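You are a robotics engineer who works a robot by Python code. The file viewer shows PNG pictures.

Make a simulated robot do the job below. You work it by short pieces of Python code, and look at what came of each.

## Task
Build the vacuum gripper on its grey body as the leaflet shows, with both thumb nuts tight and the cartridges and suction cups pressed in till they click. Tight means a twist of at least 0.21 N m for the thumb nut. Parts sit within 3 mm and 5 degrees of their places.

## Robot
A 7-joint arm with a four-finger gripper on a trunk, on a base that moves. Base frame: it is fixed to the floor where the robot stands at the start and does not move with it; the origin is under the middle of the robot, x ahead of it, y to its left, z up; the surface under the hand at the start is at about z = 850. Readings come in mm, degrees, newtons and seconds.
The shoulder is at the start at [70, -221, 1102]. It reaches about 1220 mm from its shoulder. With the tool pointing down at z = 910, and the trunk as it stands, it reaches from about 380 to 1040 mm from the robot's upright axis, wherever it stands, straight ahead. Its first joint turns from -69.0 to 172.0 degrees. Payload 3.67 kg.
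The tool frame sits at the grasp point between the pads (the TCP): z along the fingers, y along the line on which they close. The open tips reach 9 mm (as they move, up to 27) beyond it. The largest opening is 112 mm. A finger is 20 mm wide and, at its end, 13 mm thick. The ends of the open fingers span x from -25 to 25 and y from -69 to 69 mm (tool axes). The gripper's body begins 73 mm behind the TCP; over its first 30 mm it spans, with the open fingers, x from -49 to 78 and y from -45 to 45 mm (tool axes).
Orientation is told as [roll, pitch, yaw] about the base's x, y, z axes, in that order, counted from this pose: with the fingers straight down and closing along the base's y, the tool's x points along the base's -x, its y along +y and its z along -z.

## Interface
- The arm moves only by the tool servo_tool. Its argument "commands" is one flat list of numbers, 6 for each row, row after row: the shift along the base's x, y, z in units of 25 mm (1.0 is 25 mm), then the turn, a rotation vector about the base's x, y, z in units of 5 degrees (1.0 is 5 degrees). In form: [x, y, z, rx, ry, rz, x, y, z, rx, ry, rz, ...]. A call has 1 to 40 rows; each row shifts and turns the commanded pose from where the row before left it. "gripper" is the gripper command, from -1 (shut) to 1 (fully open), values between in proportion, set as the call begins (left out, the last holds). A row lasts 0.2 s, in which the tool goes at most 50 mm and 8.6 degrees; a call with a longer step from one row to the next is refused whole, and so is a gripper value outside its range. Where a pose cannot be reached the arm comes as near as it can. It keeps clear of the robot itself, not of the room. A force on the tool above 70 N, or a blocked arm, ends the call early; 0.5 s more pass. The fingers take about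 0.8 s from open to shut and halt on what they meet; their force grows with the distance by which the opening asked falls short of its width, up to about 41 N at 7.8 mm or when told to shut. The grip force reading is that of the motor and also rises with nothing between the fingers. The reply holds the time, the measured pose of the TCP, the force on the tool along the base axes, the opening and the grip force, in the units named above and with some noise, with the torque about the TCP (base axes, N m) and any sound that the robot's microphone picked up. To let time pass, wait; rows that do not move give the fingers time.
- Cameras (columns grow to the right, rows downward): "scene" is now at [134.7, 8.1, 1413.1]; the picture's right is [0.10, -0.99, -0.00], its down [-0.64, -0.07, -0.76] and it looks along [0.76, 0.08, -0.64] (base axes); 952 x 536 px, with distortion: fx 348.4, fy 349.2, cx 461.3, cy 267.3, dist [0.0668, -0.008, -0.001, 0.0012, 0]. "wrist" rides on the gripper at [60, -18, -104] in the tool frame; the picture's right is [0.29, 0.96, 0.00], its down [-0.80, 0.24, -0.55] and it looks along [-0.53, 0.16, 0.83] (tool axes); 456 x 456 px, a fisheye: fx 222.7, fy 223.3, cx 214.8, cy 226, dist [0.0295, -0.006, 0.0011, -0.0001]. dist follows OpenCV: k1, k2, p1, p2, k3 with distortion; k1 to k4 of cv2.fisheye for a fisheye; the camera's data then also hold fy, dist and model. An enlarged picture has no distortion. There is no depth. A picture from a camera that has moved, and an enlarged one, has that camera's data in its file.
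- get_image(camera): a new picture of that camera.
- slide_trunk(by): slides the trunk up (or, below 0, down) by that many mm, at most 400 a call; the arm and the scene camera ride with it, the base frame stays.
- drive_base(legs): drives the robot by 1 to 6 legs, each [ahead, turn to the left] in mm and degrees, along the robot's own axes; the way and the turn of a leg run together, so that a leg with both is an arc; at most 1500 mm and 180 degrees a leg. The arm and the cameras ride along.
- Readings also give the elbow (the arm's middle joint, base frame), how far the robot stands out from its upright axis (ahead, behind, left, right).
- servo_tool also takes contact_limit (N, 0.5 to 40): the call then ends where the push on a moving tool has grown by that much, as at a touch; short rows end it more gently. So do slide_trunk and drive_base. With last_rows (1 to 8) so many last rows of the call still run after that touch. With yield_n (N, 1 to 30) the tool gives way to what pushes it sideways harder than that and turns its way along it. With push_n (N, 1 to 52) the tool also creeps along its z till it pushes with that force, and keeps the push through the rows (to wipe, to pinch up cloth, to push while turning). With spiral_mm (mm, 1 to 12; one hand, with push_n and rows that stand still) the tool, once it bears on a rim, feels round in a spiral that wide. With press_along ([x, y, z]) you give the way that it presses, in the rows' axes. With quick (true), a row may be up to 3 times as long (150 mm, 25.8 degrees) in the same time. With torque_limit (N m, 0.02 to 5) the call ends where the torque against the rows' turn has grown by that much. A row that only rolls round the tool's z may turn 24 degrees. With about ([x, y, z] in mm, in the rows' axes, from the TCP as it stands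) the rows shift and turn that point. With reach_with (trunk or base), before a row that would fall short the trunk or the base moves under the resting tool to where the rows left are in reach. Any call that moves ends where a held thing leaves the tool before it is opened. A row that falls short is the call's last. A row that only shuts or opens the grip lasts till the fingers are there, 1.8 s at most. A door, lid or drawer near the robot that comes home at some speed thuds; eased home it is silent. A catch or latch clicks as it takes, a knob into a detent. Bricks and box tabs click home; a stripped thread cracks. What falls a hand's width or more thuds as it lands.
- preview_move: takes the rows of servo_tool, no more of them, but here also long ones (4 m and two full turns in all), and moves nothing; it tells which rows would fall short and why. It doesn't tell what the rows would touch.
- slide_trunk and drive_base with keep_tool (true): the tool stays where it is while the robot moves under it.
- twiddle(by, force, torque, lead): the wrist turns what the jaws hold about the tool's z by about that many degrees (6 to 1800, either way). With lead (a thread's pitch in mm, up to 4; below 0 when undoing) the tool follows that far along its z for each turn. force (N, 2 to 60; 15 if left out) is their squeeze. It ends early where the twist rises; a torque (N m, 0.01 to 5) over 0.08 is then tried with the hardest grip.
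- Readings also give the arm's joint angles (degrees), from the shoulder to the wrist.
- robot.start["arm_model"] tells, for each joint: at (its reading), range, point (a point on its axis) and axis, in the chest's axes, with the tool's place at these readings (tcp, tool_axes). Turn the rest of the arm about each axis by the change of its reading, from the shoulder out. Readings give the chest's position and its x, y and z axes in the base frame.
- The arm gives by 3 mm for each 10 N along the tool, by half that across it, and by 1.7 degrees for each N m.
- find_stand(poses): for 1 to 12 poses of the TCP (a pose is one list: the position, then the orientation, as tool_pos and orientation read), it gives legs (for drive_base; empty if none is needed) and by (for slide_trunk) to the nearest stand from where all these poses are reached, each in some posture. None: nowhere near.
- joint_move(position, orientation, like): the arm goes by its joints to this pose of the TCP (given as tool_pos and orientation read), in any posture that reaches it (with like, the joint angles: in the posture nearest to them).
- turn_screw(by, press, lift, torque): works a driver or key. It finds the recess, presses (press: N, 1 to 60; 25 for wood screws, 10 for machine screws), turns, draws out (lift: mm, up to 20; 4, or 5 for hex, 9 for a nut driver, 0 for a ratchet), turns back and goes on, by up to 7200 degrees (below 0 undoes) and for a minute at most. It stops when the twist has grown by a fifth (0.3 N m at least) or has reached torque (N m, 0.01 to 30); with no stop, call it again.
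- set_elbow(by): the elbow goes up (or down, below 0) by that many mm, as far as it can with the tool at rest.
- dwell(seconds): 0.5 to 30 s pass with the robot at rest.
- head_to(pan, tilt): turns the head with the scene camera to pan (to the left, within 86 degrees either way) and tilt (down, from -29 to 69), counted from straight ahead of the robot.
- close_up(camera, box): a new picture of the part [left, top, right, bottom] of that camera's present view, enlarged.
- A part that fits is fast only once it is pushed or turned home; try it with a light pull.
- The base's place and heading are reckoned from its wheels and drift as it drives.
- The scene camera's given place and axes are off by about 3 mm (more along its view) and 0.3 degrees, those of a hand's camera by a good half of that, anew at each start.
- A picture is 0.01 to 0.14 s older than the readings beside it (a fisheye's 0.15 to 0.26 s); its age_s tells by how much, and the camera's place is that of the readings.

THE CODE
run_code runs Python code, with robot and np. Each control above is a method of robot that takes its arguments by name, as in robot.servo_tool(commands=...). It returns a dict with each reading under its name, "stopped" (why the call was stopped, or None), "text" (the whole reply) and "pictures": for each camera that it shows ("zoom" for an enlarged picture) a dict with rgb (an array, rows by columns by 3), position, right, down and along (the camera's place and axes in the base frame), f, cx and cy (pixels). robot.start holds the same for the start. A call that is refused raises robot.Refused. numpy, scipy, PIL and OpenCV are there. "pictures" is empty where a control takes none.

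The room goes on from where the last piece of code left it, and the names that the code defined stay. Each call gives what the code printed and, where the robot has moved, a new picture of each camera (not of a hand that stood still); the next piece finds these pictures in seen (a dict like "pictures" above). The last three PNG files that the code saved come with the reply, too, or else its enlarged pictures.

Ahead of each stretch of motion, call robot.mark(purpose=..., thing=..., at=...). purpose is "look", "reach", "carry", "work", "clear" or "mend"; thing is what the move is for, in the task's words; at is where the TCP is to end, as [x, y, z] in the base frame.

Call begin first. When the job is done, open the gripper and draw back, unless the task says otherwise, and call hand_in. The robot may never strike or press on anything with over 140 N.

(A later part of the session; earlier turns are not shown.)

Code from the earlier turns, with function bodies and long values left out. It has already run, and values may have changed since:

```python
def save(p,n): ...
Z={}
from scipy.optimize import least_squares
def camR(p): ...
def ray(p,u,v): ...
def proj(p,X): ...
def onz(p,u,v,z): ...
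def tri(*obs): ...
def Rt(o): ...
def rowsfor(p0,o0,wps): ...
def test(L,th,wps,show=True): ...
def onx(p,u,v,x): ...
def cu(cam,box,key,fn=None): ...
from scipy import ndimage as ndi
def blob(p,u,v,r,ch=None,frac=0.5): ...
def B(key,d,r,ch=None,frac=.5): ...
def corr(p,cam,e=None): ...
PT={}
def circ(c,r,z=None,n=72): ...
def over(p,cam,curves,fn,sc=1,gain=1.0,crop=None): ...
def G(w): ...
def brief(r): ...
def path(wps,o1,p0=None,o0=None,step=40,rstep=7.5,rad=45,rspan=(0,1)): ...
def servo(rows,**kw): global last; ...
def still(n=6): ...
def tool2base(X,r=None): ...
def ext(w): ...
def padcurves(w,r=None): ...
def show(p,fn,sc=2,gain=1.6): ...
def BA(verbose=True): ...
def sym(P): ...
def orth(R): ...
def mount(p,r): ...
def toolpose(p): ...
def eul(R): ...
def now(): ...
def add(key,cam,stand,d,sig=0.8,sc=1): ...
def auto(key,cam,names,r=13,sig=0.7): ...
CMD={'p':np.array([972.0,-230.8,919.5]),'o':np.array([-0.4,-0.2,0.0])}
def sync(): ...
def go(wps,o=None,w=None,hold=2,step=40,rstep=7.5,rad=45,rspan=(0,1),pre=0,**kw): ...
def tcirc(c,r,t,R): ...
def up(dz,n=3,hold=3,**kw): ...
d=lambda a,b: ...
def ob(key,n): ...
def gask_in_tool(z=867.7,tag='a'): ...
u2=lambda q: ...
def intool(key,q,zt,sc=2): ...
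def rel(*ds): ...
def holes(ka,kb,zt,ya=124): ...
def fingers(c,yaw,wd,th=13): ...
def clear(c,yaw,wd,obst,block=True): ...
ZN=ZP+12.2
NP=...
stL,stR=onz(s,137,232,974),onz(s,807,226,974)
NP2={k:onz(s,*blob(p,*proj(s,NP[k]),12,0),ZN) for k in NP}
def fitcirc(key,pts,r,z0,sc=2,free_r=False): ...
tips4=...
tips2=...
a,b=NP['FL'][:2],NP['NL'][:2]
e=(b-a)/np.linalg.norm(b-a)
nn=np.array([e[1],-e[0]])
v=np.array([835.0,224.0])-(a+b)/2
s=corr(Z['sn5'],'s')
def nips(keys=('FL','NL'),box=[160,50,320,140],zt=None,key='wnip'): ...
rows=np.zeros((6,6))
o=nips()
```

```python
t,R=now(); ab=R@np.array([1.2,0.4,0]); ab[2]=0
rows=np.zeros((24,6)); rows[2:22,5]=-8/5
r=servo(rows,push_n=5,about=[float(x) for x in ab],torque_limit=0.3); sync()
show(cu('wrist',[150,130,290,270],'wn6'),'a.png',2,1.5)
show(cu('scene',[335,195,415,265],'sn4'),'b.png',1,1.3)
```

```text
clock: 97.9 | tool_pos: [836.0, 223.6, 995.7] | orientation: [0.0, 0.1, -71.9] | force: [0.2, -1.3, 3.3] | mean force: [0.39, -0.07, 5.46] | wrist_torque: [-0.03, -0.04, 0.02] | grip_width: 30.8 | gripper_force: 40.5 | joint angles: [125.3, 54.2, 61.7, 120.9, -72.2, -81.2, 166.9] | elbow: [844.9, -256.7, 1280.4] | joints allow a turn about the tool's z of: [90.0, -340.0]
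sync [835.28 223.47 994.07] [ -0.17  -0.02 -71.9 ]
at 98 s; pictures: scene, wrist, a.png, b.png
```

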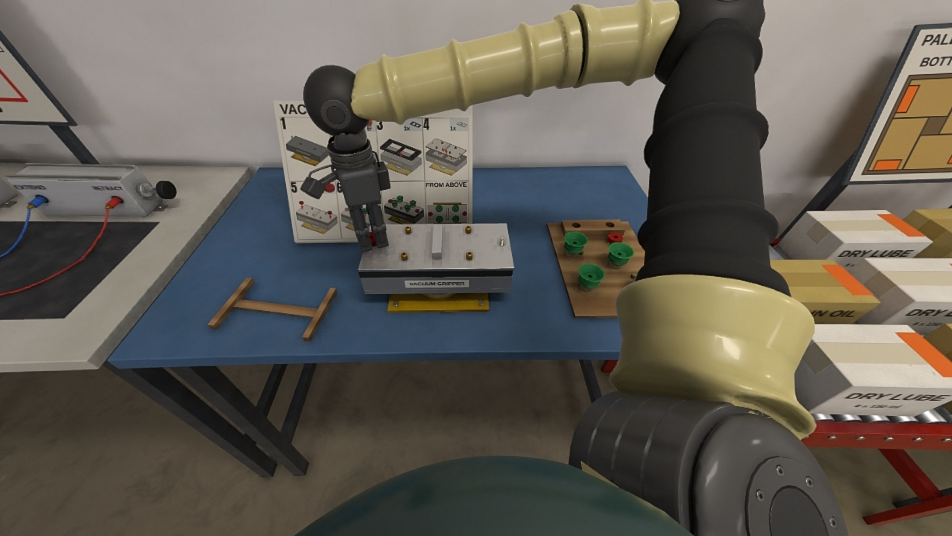

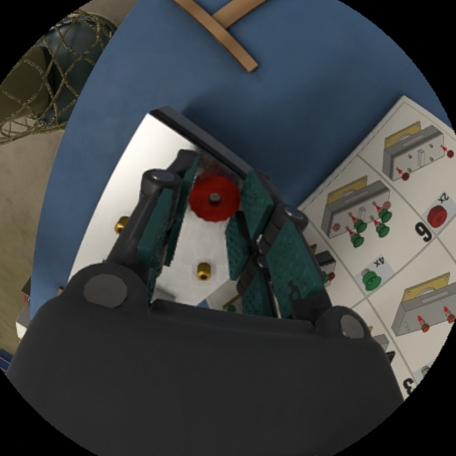

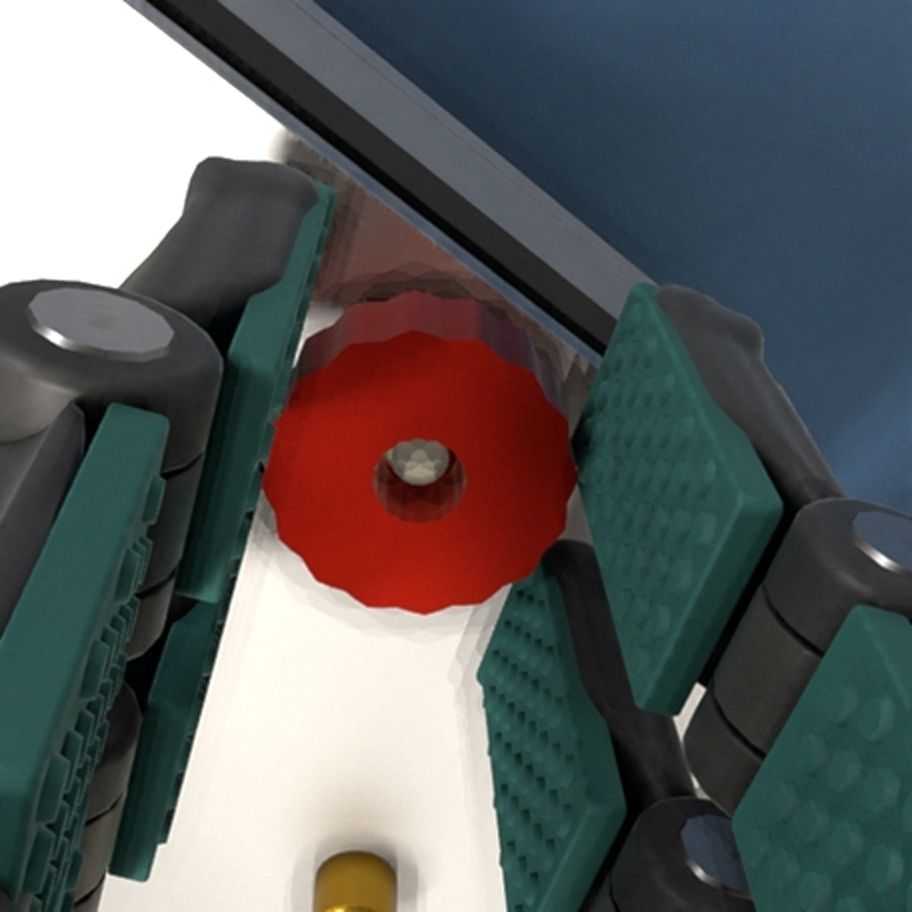

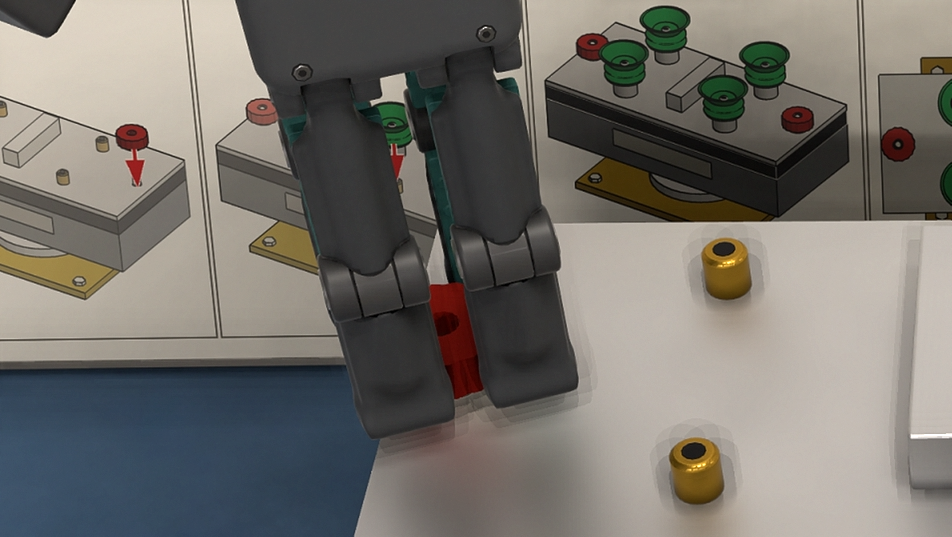

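```python
t,R=now(); ab=R@np.array([1.2,0.4,0])
rows=np.zeros((3,6)); rows[1,:2]=ab[:2]/25
r=servo(rows,gripper=G(38.5))
X=intool(cu('wrist',[150,130,290,270],'wn7') and 'wn7',(419,481),15.7); show(Z['wn7'],'a.png',2,1.5)
r=last=robot.twiddle(by=720,force=15,torque=0.3,lead=1.25); brief(r); sync()
show(cu('wrist',[150,130,290,270],'wn8'),'b.png',2,1.5)
show(cu('scene',[335,195,415,265],'sn4'),'c.png',1,1.3)
```

```text
clock: 99.8 | tool_pos: [836.9, 225.0, 992.8] | orientation: [-0.1, 0.1, -71.9] | force: [-0.4, 0.5, 0.8] | wrist_torque: [0.0, 0.01, 0.01] | grip_width: 38.9 | gripper_force: 0.1 | joint angles: [125.2, 54.1, 61.6, 120.9, -72.2, -80.9, 166.9] | elbow: [843.2, -248.3, 1277.3] | joints allow a turn about the tool's z of: [90.0, -340.0]
clock: 148.9 | tool_pos: [836.1, 224.6, 990.3] | orientation: [-0.1, 0.7, -70.5] | force: [0.1, 0.0, 0.1] | mean force: [-0.19, -0.28, -0.37] | wrist_torque: [0.03, 0.01, -0.03] | grip_width: 44.5 | gripper_force: 0.0 | joint angles: [158.2, -2.6, -2.6, 121.1, 6.7, -37.3, 98.5] | elbow: [557.6, 65.0, 1571.0] | fingers rolled: 720.0 | strokes: 5
sync [834.37 224.78 989.75] [ -0.06   0.71 -70.48]
at 149 s; pictures: scene, wrist, a.png, b.png, c.png
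```

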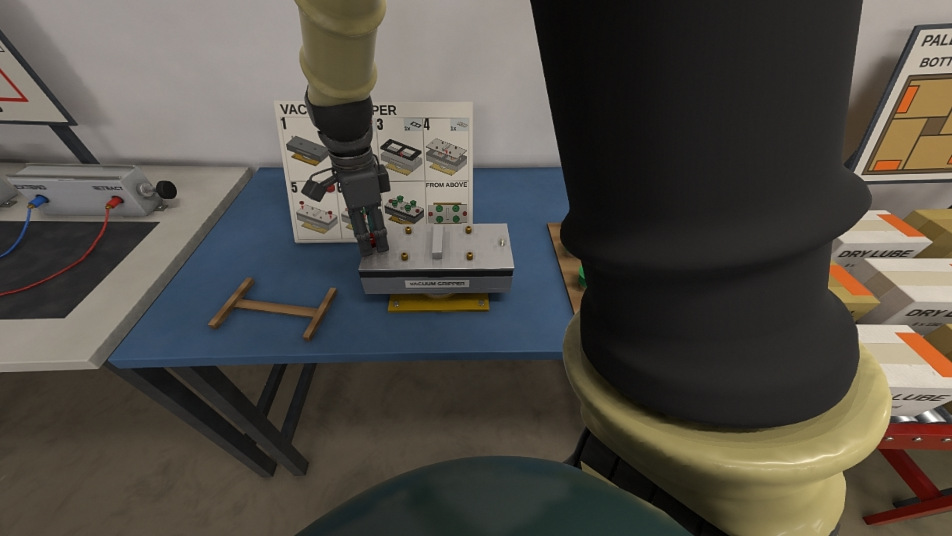

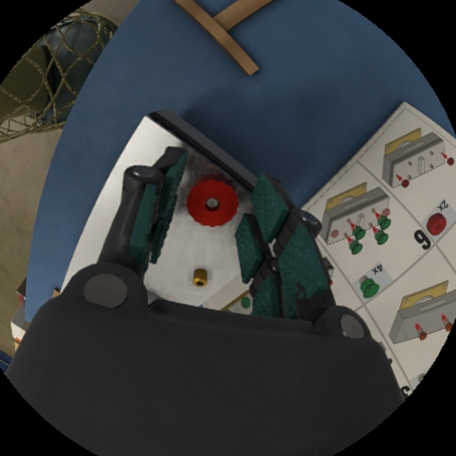

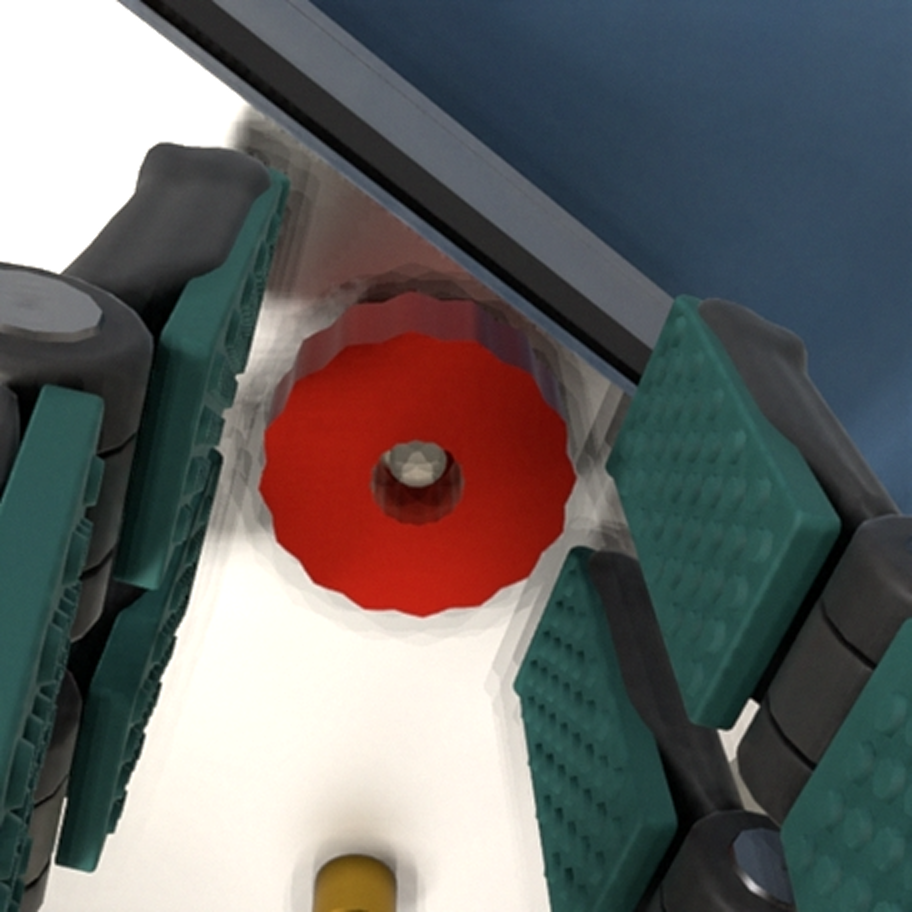

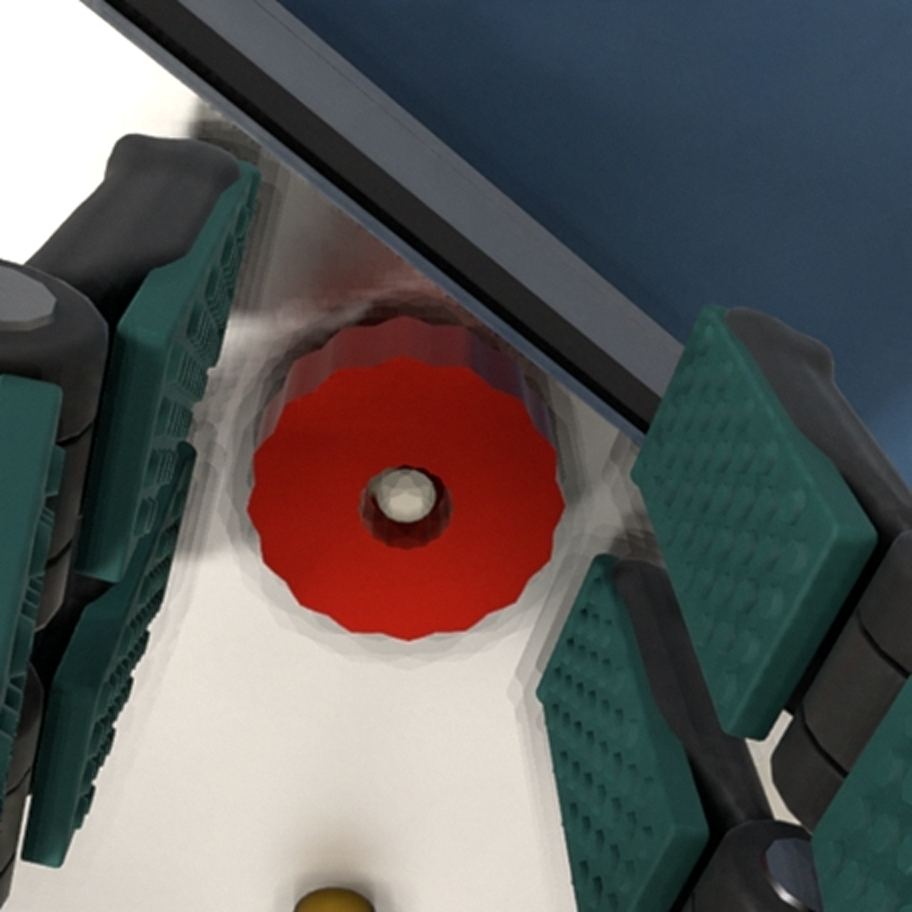

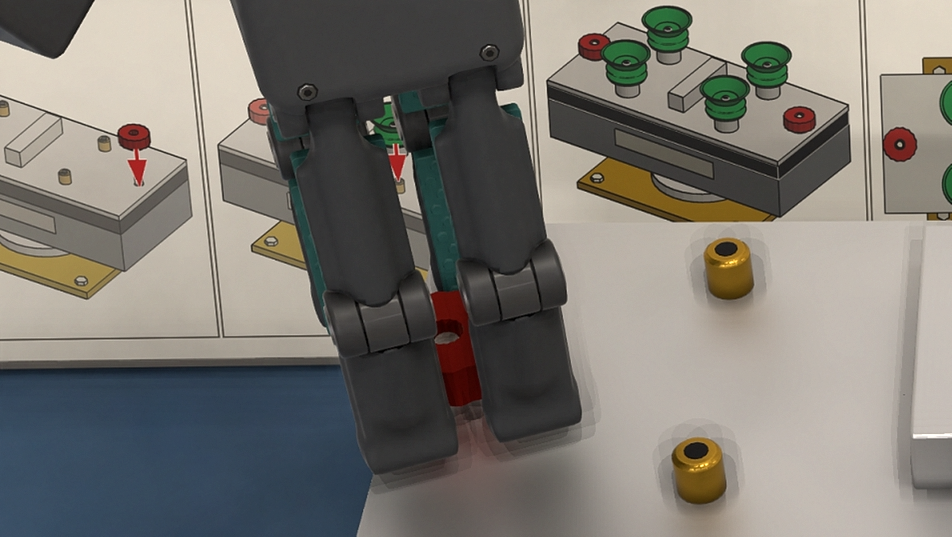

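```python
r=last=robot.twiddle(by=1080,force=15,torque=0.3,lead=1.0); brief(r); sync()
show(cu('wrist',[150,130,290,270],'wn8'),'b.png',2,1.5)
show(cu('scene',[335,195,415,265],'sn4'),'c.png',1,1.3)
```

```text
clock: 200.8 | tool_pos: [835.4, 224.0, 989.1] | orientation: [0.7, -0.6, 67.4] | force: [-0.5, 0.4, -0.1] | mean force: [0.13, 0.11, 0.05] | wrist_torque: [0.0, 0.01, -0.01] | grip_width: 45.3 | gripper_force: 0.1 | joint angles: [155.3, 23.8, 15.3, 121.3, -39.2, -45.4, 2.0] | elbow: [690.0, -113.8, 1522.7] | fingers rolled: 576.0 | strokes: 6 | stopped: the twist at the wrist rose to the torque asked for
sync [835.28 223.49 988.84] [ 0.69 -0.78 67.3 ]
at 201 s; pictures: scene, wrist, b.png, c.png
```

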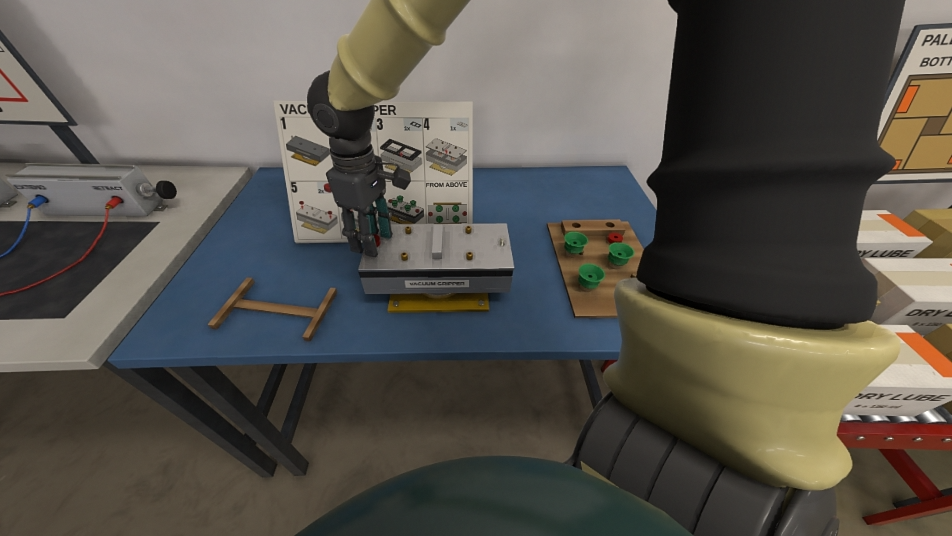

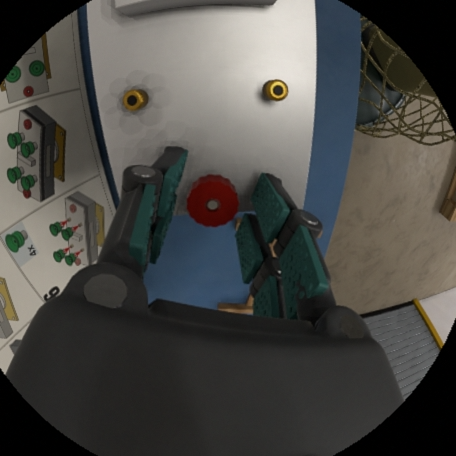

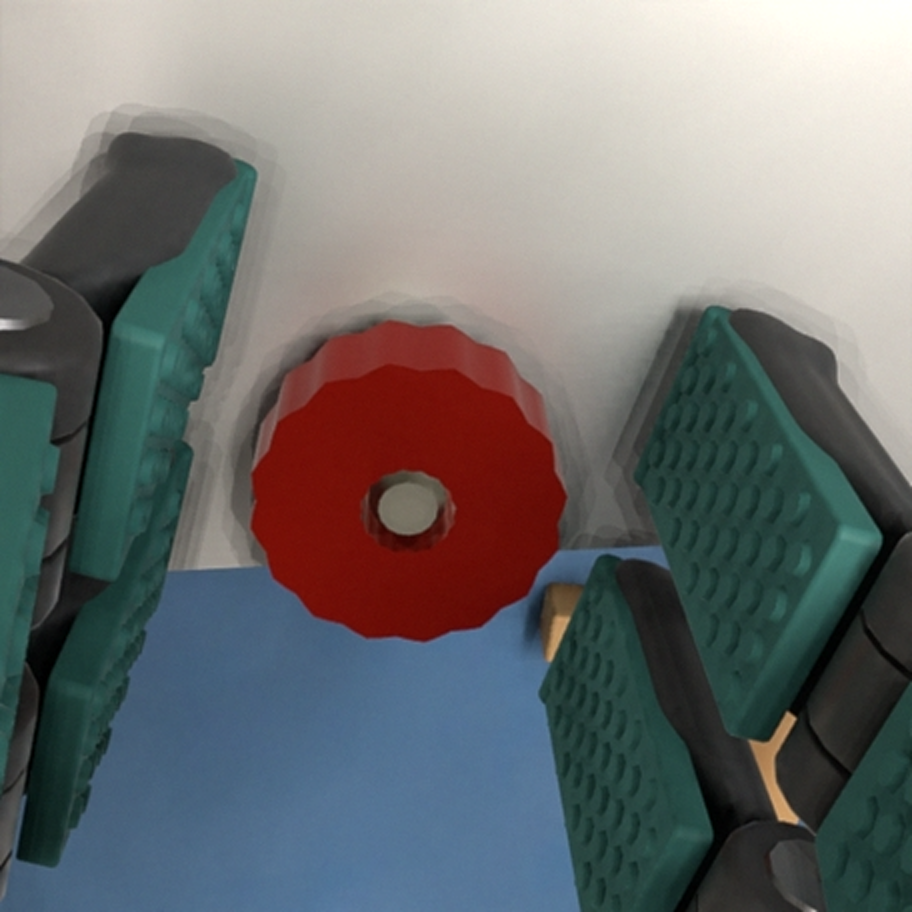

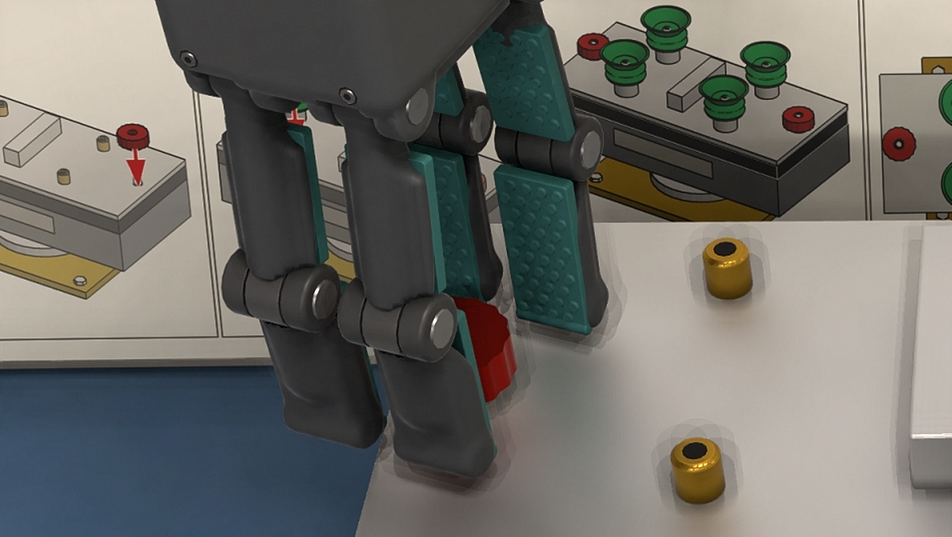

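```python
def torquecheck(deg=4,lim=0.32):
    r0=servo(np.zeros((2,6)),gripper=-1)
    n=int(deg/0.5); rows=np.zeros((n+2,6)); ax=Rt(r0['orientation'])[:,2]; rows[:n,3:]=ax*0.5/5
    r=servo(rows,torque_limit=lim); return r0,r
r0,r=torquecheck()
```

```text
clock: 201.6 | tool_pos: [835.8, 224.5, 988.9] | orientation: [0.7, -0.8, 67.3] | force: [3.0, 1.5, 0.8] | mean force: [0.85, 0.34, 0.78] | wrist_torque: [0.16, -0.16, -0.14] | grip_width: 29.9 | gripper_force: 41.3 | joint angles: [155.3, 23.7, 15.3, 121.2, -39.2, -45.3, 2.1] | elbow: [690.0, -113.8, 1522.7] | joints allow a turn about the tool's z of: [170.0, -200.0]
clock: 202.7 | tool_pos: [835.8, 224.5, 988.9] | orientation: [0.5, -0.8, 66.8] | force: [1.2, 1.7, 0.0] | wrist_torque: [0.17, -0.17, -0.09] | grip_width: 29.2 | gripper_force: 40.6 | joint angles: [155.4, 23.6, 15.1, 121.3, -39.1, -44.9, 2.4] | elbow: [687.7, -111.1, 1526.1] | joints allow a turn about the tool's z of: [170.0, -200.0] | stopped in row 4: the torque grew by the amount asked; the commanded pose is now the measured one
at 203 s; pictures: scene, wrist
```

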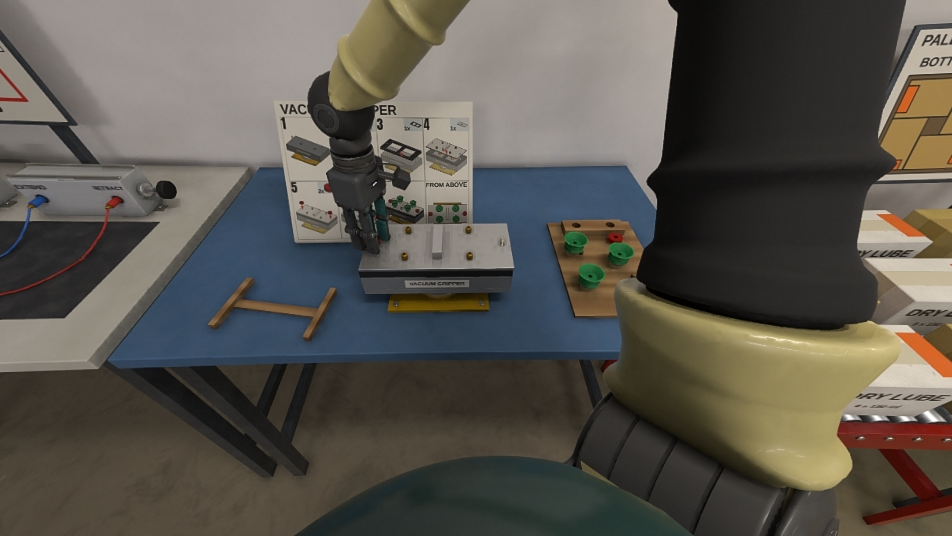

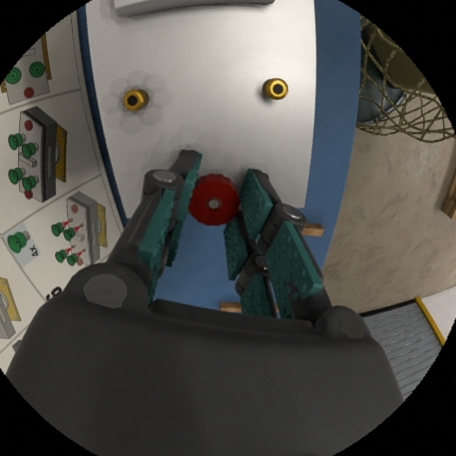

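```python
def turnhold(deg,n=3,hold=3):
    rows=np.zeros((n+hold,6)); ax=Rt(last['orientation'])[:,2]; rows[:n,3:]=ax*deg/n/5
    return servo(rows)
r=turnhold(1.5)
```

```text
clock: 204.0 | tool_pos: [835.7, 224.4, 988.9] | orientation: [0.7, -1.2, 65.9] | force: [-0.6, 1.2, 0.1] | mean force: [-0.21, 0.5, 0.8] | wrist_torque: [0.05, 0.25, 0.24] | grip_width: 29.2 | gripper_force: 41.1 | joint angles: [155.5, 23.4, 14.9, 121.4, -38.9, -44.6, 3.0] | elbow: [685.4, -112.4, 1525.1] | joints allow a turn about the tool's z of: [170.0, -200.0]
at 204 s; pictures: scene, wrist
```

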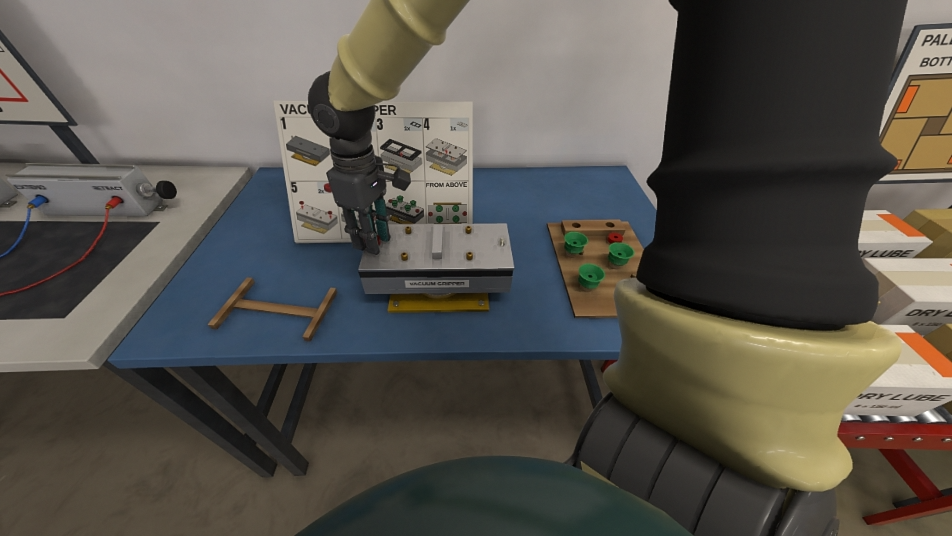

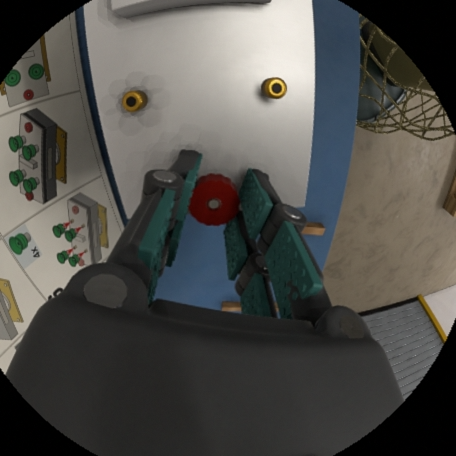

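```python
r=turnhold(3,n=4)
```

```text
clock: 205.5 | tool_pos: [835.7, 224.5, 988.9] | orientation: [0.5, -1.0, 62.9] | force: [-1.7, 1.2, 3.3] | mean force: [-1.19, 0.64, 0.82] | wrist_torque: [-0.09, 0.01, 0.43] | grip_width: 29.2 | gripper_force: 40.4 | joint angles: [155.7, 22.6, 14.4, 121.4, -37.9, -44.2, 5.2] | elbow: [682.1, -111.0, 1529.6] | joints allow a turn about the tool's z of: [170.0, -200.0]
at 206 s; pictures: scene, wrist
```

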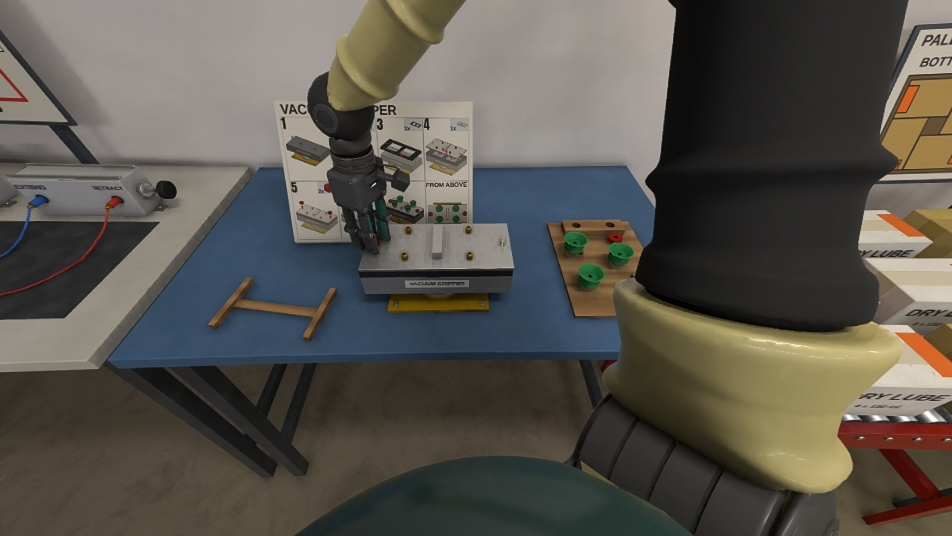

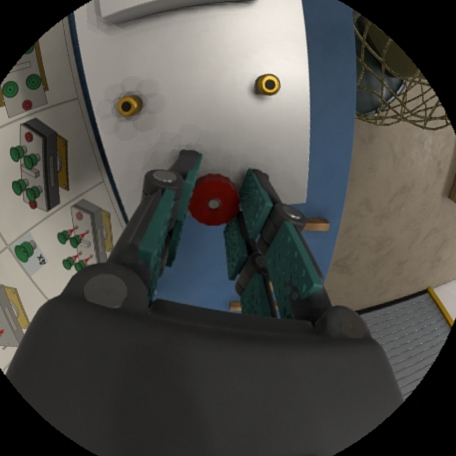

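```python
def release(w):
    r=servo(np.zeros((1,6)),gripper=G(w)); t,R=now()
    CMD['p']=(t+np.array(r['tool_pos']))/2; CMD['o']=(eul(R)+np.array(r['orientation']))/2; return r
robot.mark(purpose='clear',thing='thumb nut',at=[835.7,224.5,1050])
release(41)
n=PT['nutR']; p0=CMD['p'].copy()
robot.mark(purpose='reach',thing='second thumb nut',at=[n[0]-3.3,n[1],891])
go([[p0[0],p0[1],1060],[n[0]-3.3,n[1],1035],[n[0]-3.3,n[1],932]],[0,0,-2.4],rad=55,rspan=(0.08,0.85),hold=3)
t,R=now(); print(t,eul(R))
p=cu('wrist',[110,80,330,300],'wn9'); show(p,'a.png',2,1.3)
show(cu('scene',[560,170,670,270],'sn9'),'b.png',1,1.6)
```

```text
clock: 206.1 | tool_pos: [835.6, 224.2, 987.4] | orientation: [0.6, -1.0, 62.4] | force: [0.4, -0.5, -0.5] | mean force: [-0.25, 0.72, -0.04] | wrist_torque: [0.0, -0.01, 0.04] | grip_width: 41.2 | gripper_force: 0.0 | joint angles: [155.7, 22.6, 14.3, 121.4, -37.8, -44.1, 5.5] | elbow: [682.1, -111.0, 1529.6] | joints allow a turn about the tool's z of: [170.0, -200.0]
clock: 213.2 | tool_pos: [921.8, -308.2, 932.7] | orientation: [0.2, 0.1, -2.3] | force: [-0.4, 0.2, -0.2] | mean force: [0.27, -0.06, -0.19] | wrist_torque: [0.01, -0.01, -0.01] | grip_width: 41.2 | gripper_force: 0.0 | joint angles: [111.0, 112.5, 82.5, 117.2, -91.6, -104.2, 42.0] | elbow: [539.8, -575.2, 1039.3] | joints allow a turn about the tool's z of: [130.0, -210.0]
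[ 921.74 -308.04  932.61] [ 0.1   0.02 -2.32]
at 213 s; pictures: scene, wrist, a.png, b.png
```

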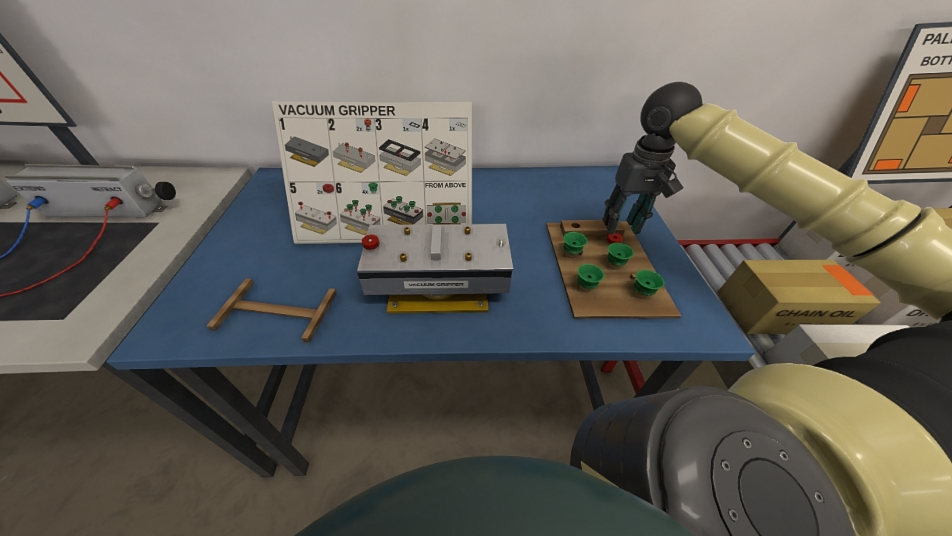

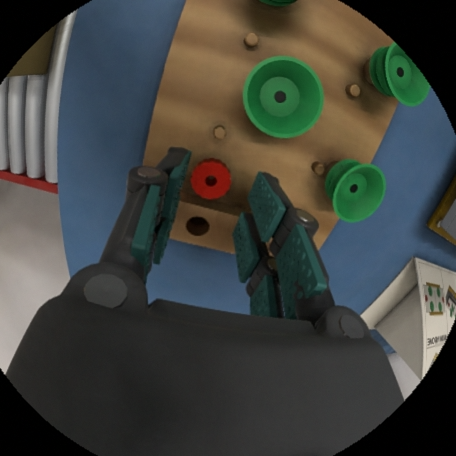

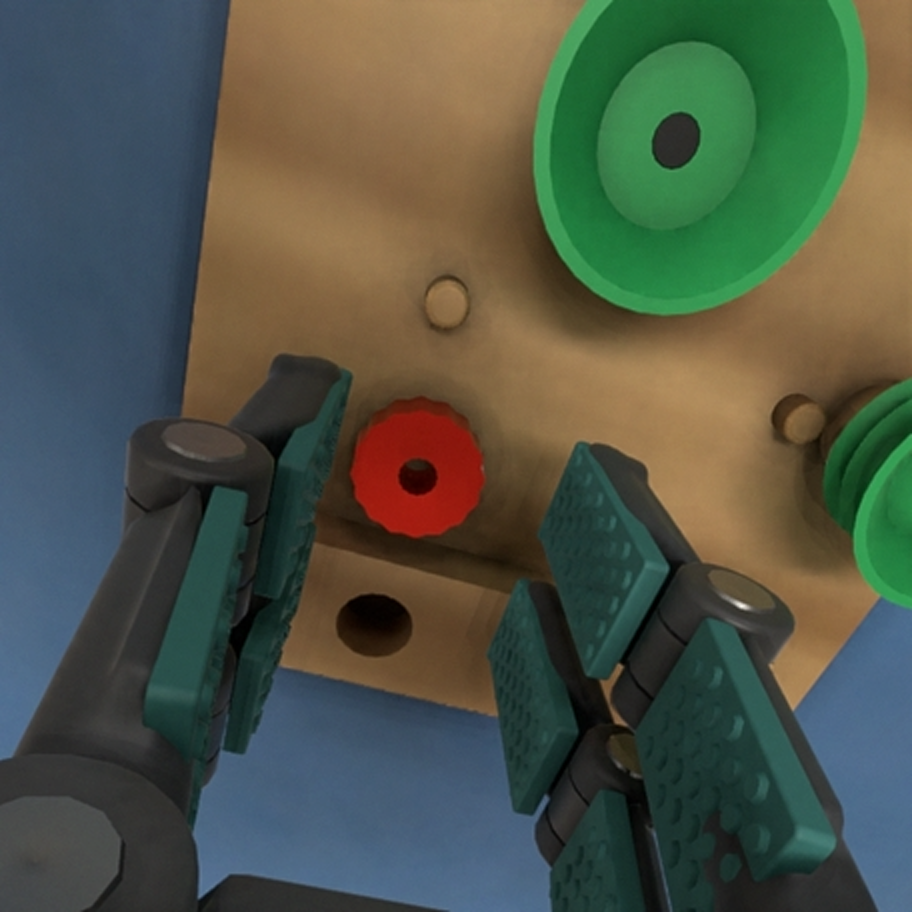

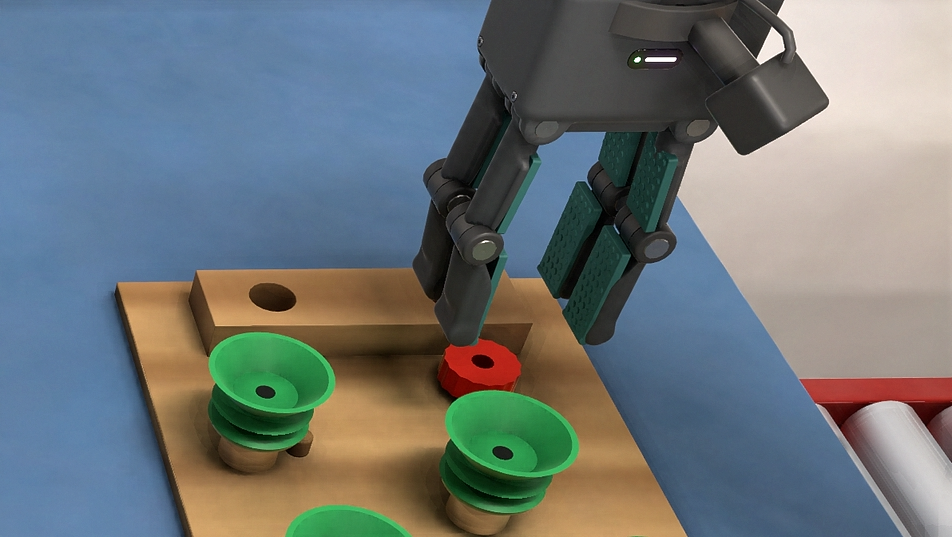

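```python
t,R=now(); zt=932.6-877
print('nut',intool('wn9',(417.5,477),zt))
print('block edge',intool('wn9',(318,543),zt-1),intool('wn9',(505,592),zt-1))
print('cupM',intool('wn9',(676.5,140.5),932.6-894.6),'peg',intool('wn9',(447,304),932.6-869))
```

```text
nut [-3.04 -1.29 55.6 ]
block edge [-26.08 -19.94  54.6 ] [-26.05  28.72  54.6 ]
cupM [71.95 21.18 38.  ] peg [33.41 -5.41 63.6 ]
at 213 s; pictures: none, as the robot has not moved
```

```python
r=go(rel([-0.8,-1.3,-6],[-0.8,-1.3,-41.5]),[-0.1,0,-2.4],step=5,rad=3,hold=2,contact_limit=3)
t,R=now(); print(t,eul(R))
p=cu('wrist',[150,130,290,270],'wn10'); show(p,'a.png',2,1.5)
show(cu('scene',[580,200,660,260],'sn10'),'b.png',1,1.6)
```

```text
clock: 216.6 | tool_pos: [920.1, -310.2, 892.8] | orientation: [0.2, 0.1, -2.3] | force: [-0.2, -0.6, -0.6] | mean force: [-0.08, -0.26, -0.06] | wrist_torque: [-0.02, -0.01, 0.02] | grip_width: 41.2 | gripper_force: 0.0 | joint angles: [109.6, 113.7, 79.0, 118.1, -93.7, -99.8, 41.8] | elbow: [531.0, -577.8, 1034.6] | joints allow a turn about the tool's z of: [130.0, -210.0]
[ 919.55 -310.38  891.19] [ 0.26 -0.01 -2.44]
at 217 s; pictures: scene, wrist, a.png, b.png
```

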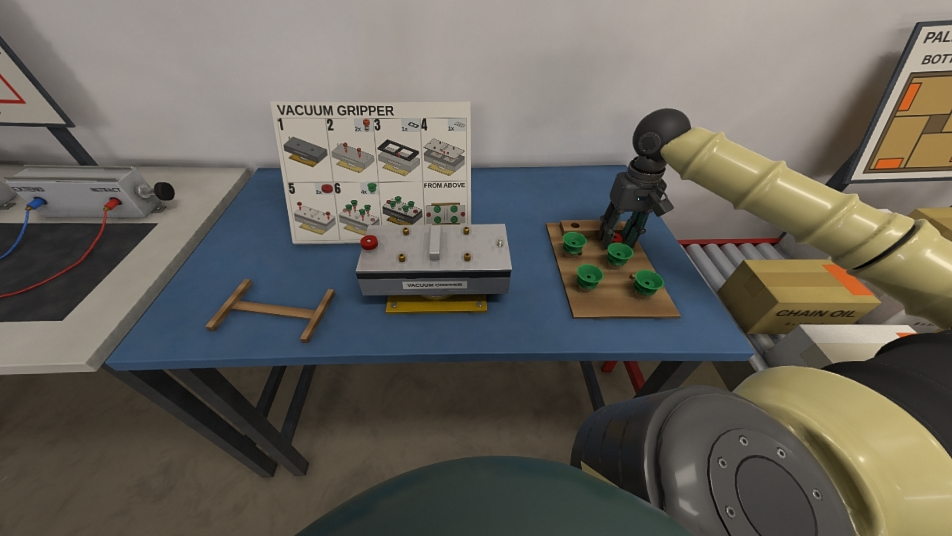

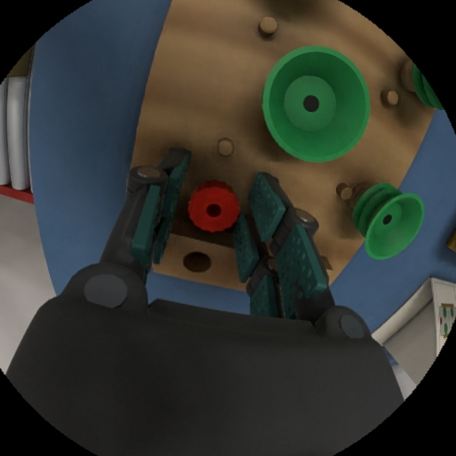

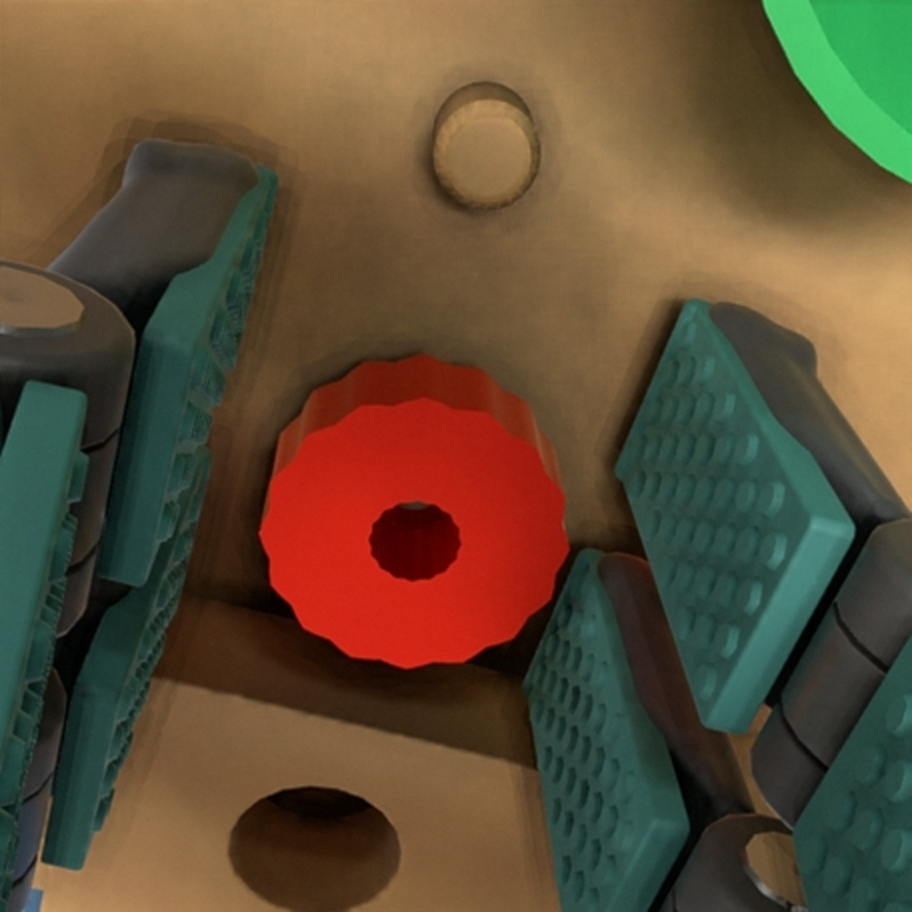

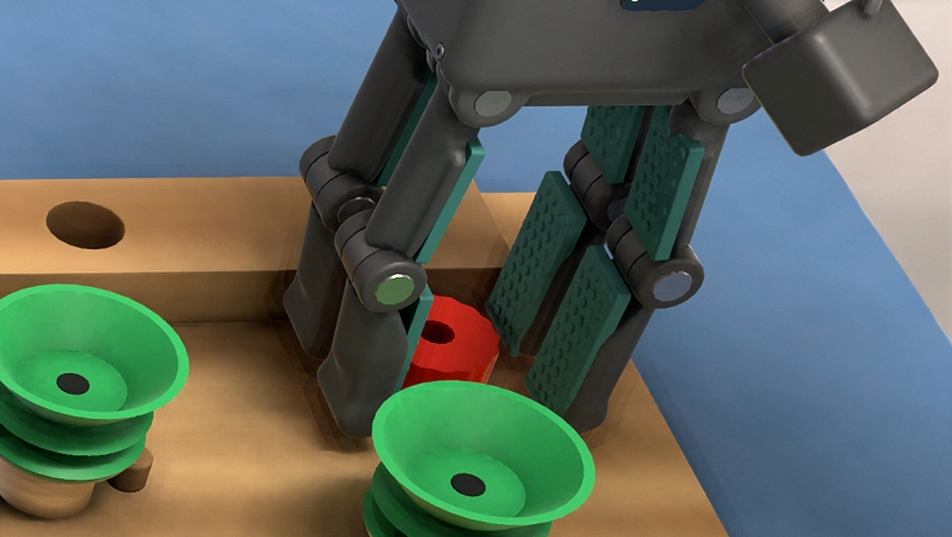

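```python
print(intool('wn10',(415,541),15.3),intool('wn10',(160,678),14.3),intool('wn10',(530,768),14.3))
r=go(rel([1.2,1.0,-0.5]),w=0,hold=4)
t,R=now(); print(t,eul(R))
p=cu('wrist',[150,130,290,270],'wn11'); show(p,'a.png',2,1.5)
```

```text
[-5.26  1.89 15.3 ] [-29.4 -20.2  14.3] [-29.73  23.1   14.3 ]
clock: 217.7 | tool_pos: [921.1, -309.0, 891.5] | orientation: [0.3, 0.1, -2.3] | force: [1.5, -0.3, 0.7] | mean force: [-0.19, -0.1, -0.17] | wrist_torque: [-0.02, -0.02, -0.01] | grip_width: 31.4 | gripper_force: 41.0 | joint angles: [109.6, 113.6, 78.9, 118.0, -93.7, -99.7, 41.9] | elbow: [530.5, -575.6, 1037.3] | joints allow a turn about the tool's z of: [130.0, -210.0]
[ 920.19 -308.52  891.67] [ 0.22  0.   -2.32]
at 218 s; pictures: scene, wrist, a.png
```

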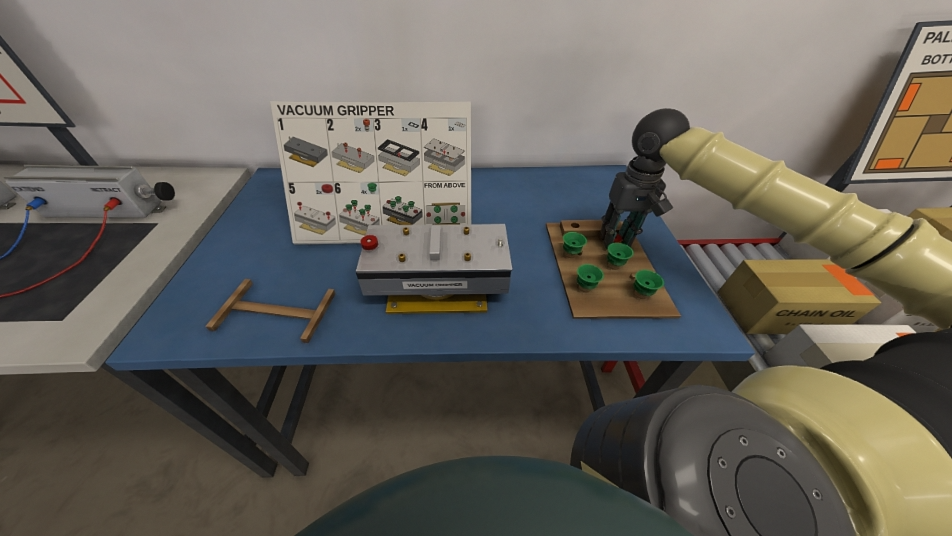

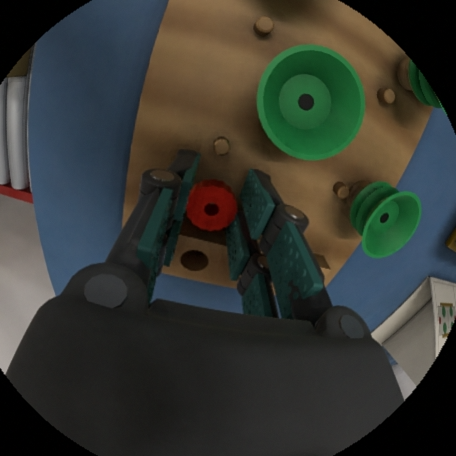

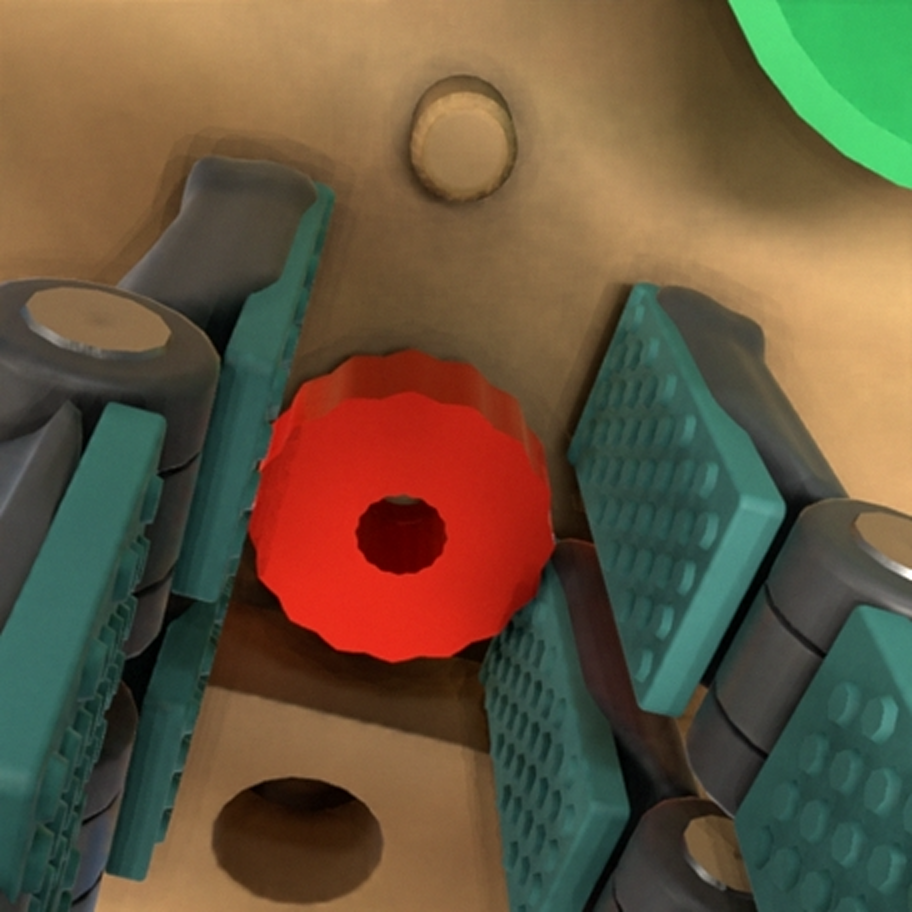

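```python
tips=[(408,393),(455,402),(499,425),(534,460),(551,502),(555,545),(452,657),(397,662),(342,653),(291,625),(260,582)]
print(fitcirc('wn11',tips,16,15), intool('wn11',(401,535.5),15.3))
off=np.array([-5.0,0.3,0]); sR=np.array([823.8,-23.2,0]); T=sR-Rt([0,0,-2.4])@off; print(T)
p0=CMD['p'].copy()
robot.mark(purpose='carry',thing='second thumb nut',at=[T[0],T[1],996])
r=go([[p0[0],p0[1],1040],[T[0],T[1],1045],[T[0],T[1],1013]],[0,0,-2.4],rad=60,hold=3)
t,R=now(); print(t,eul(R))
show(cu('wrist',[150,130,290,270],'wn12'),'a.png',2,1.3)
show(cu('scene',[455,205,535,268],'sn12'),'b.png',1,1.5)
show(cu('wrist',[230,110,370,250],'wn13'),'c.png',2,1.2)
```

```text
(array([-5.25,  0.34, 15.35]), np.float64(0.1979668944894275)) [-5.05  0.31 15.3 ]
[818.79 -23.29   0.  ]
clock: 221.2 | tool_pos: [819.0, -22.2, 1015.8] | orientation: [0.2, 0.1, -2.3] | force: [0.0, -0.5, 0.4] | mean force: [-0.04, 0.11, -0.47] | wrist_torque: [0.01, -0.01, -0.01] | grip_width: 31.4 | gripper_force: 41.2 | joint angles: [102.0, 88.3, 97.0, 134.1, -76.2, -103.0, 84.5] | elbow: [717.8, -476.6, 1117.7] | joints allow a turn about the tool's z of: [80.0, -250.0]
[ 819.54  -23.01 1014.11] [ 0.13  0.03 -2.34]
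at 221 s; pictures: scene, wrist, a.png, b.png, c.png
```

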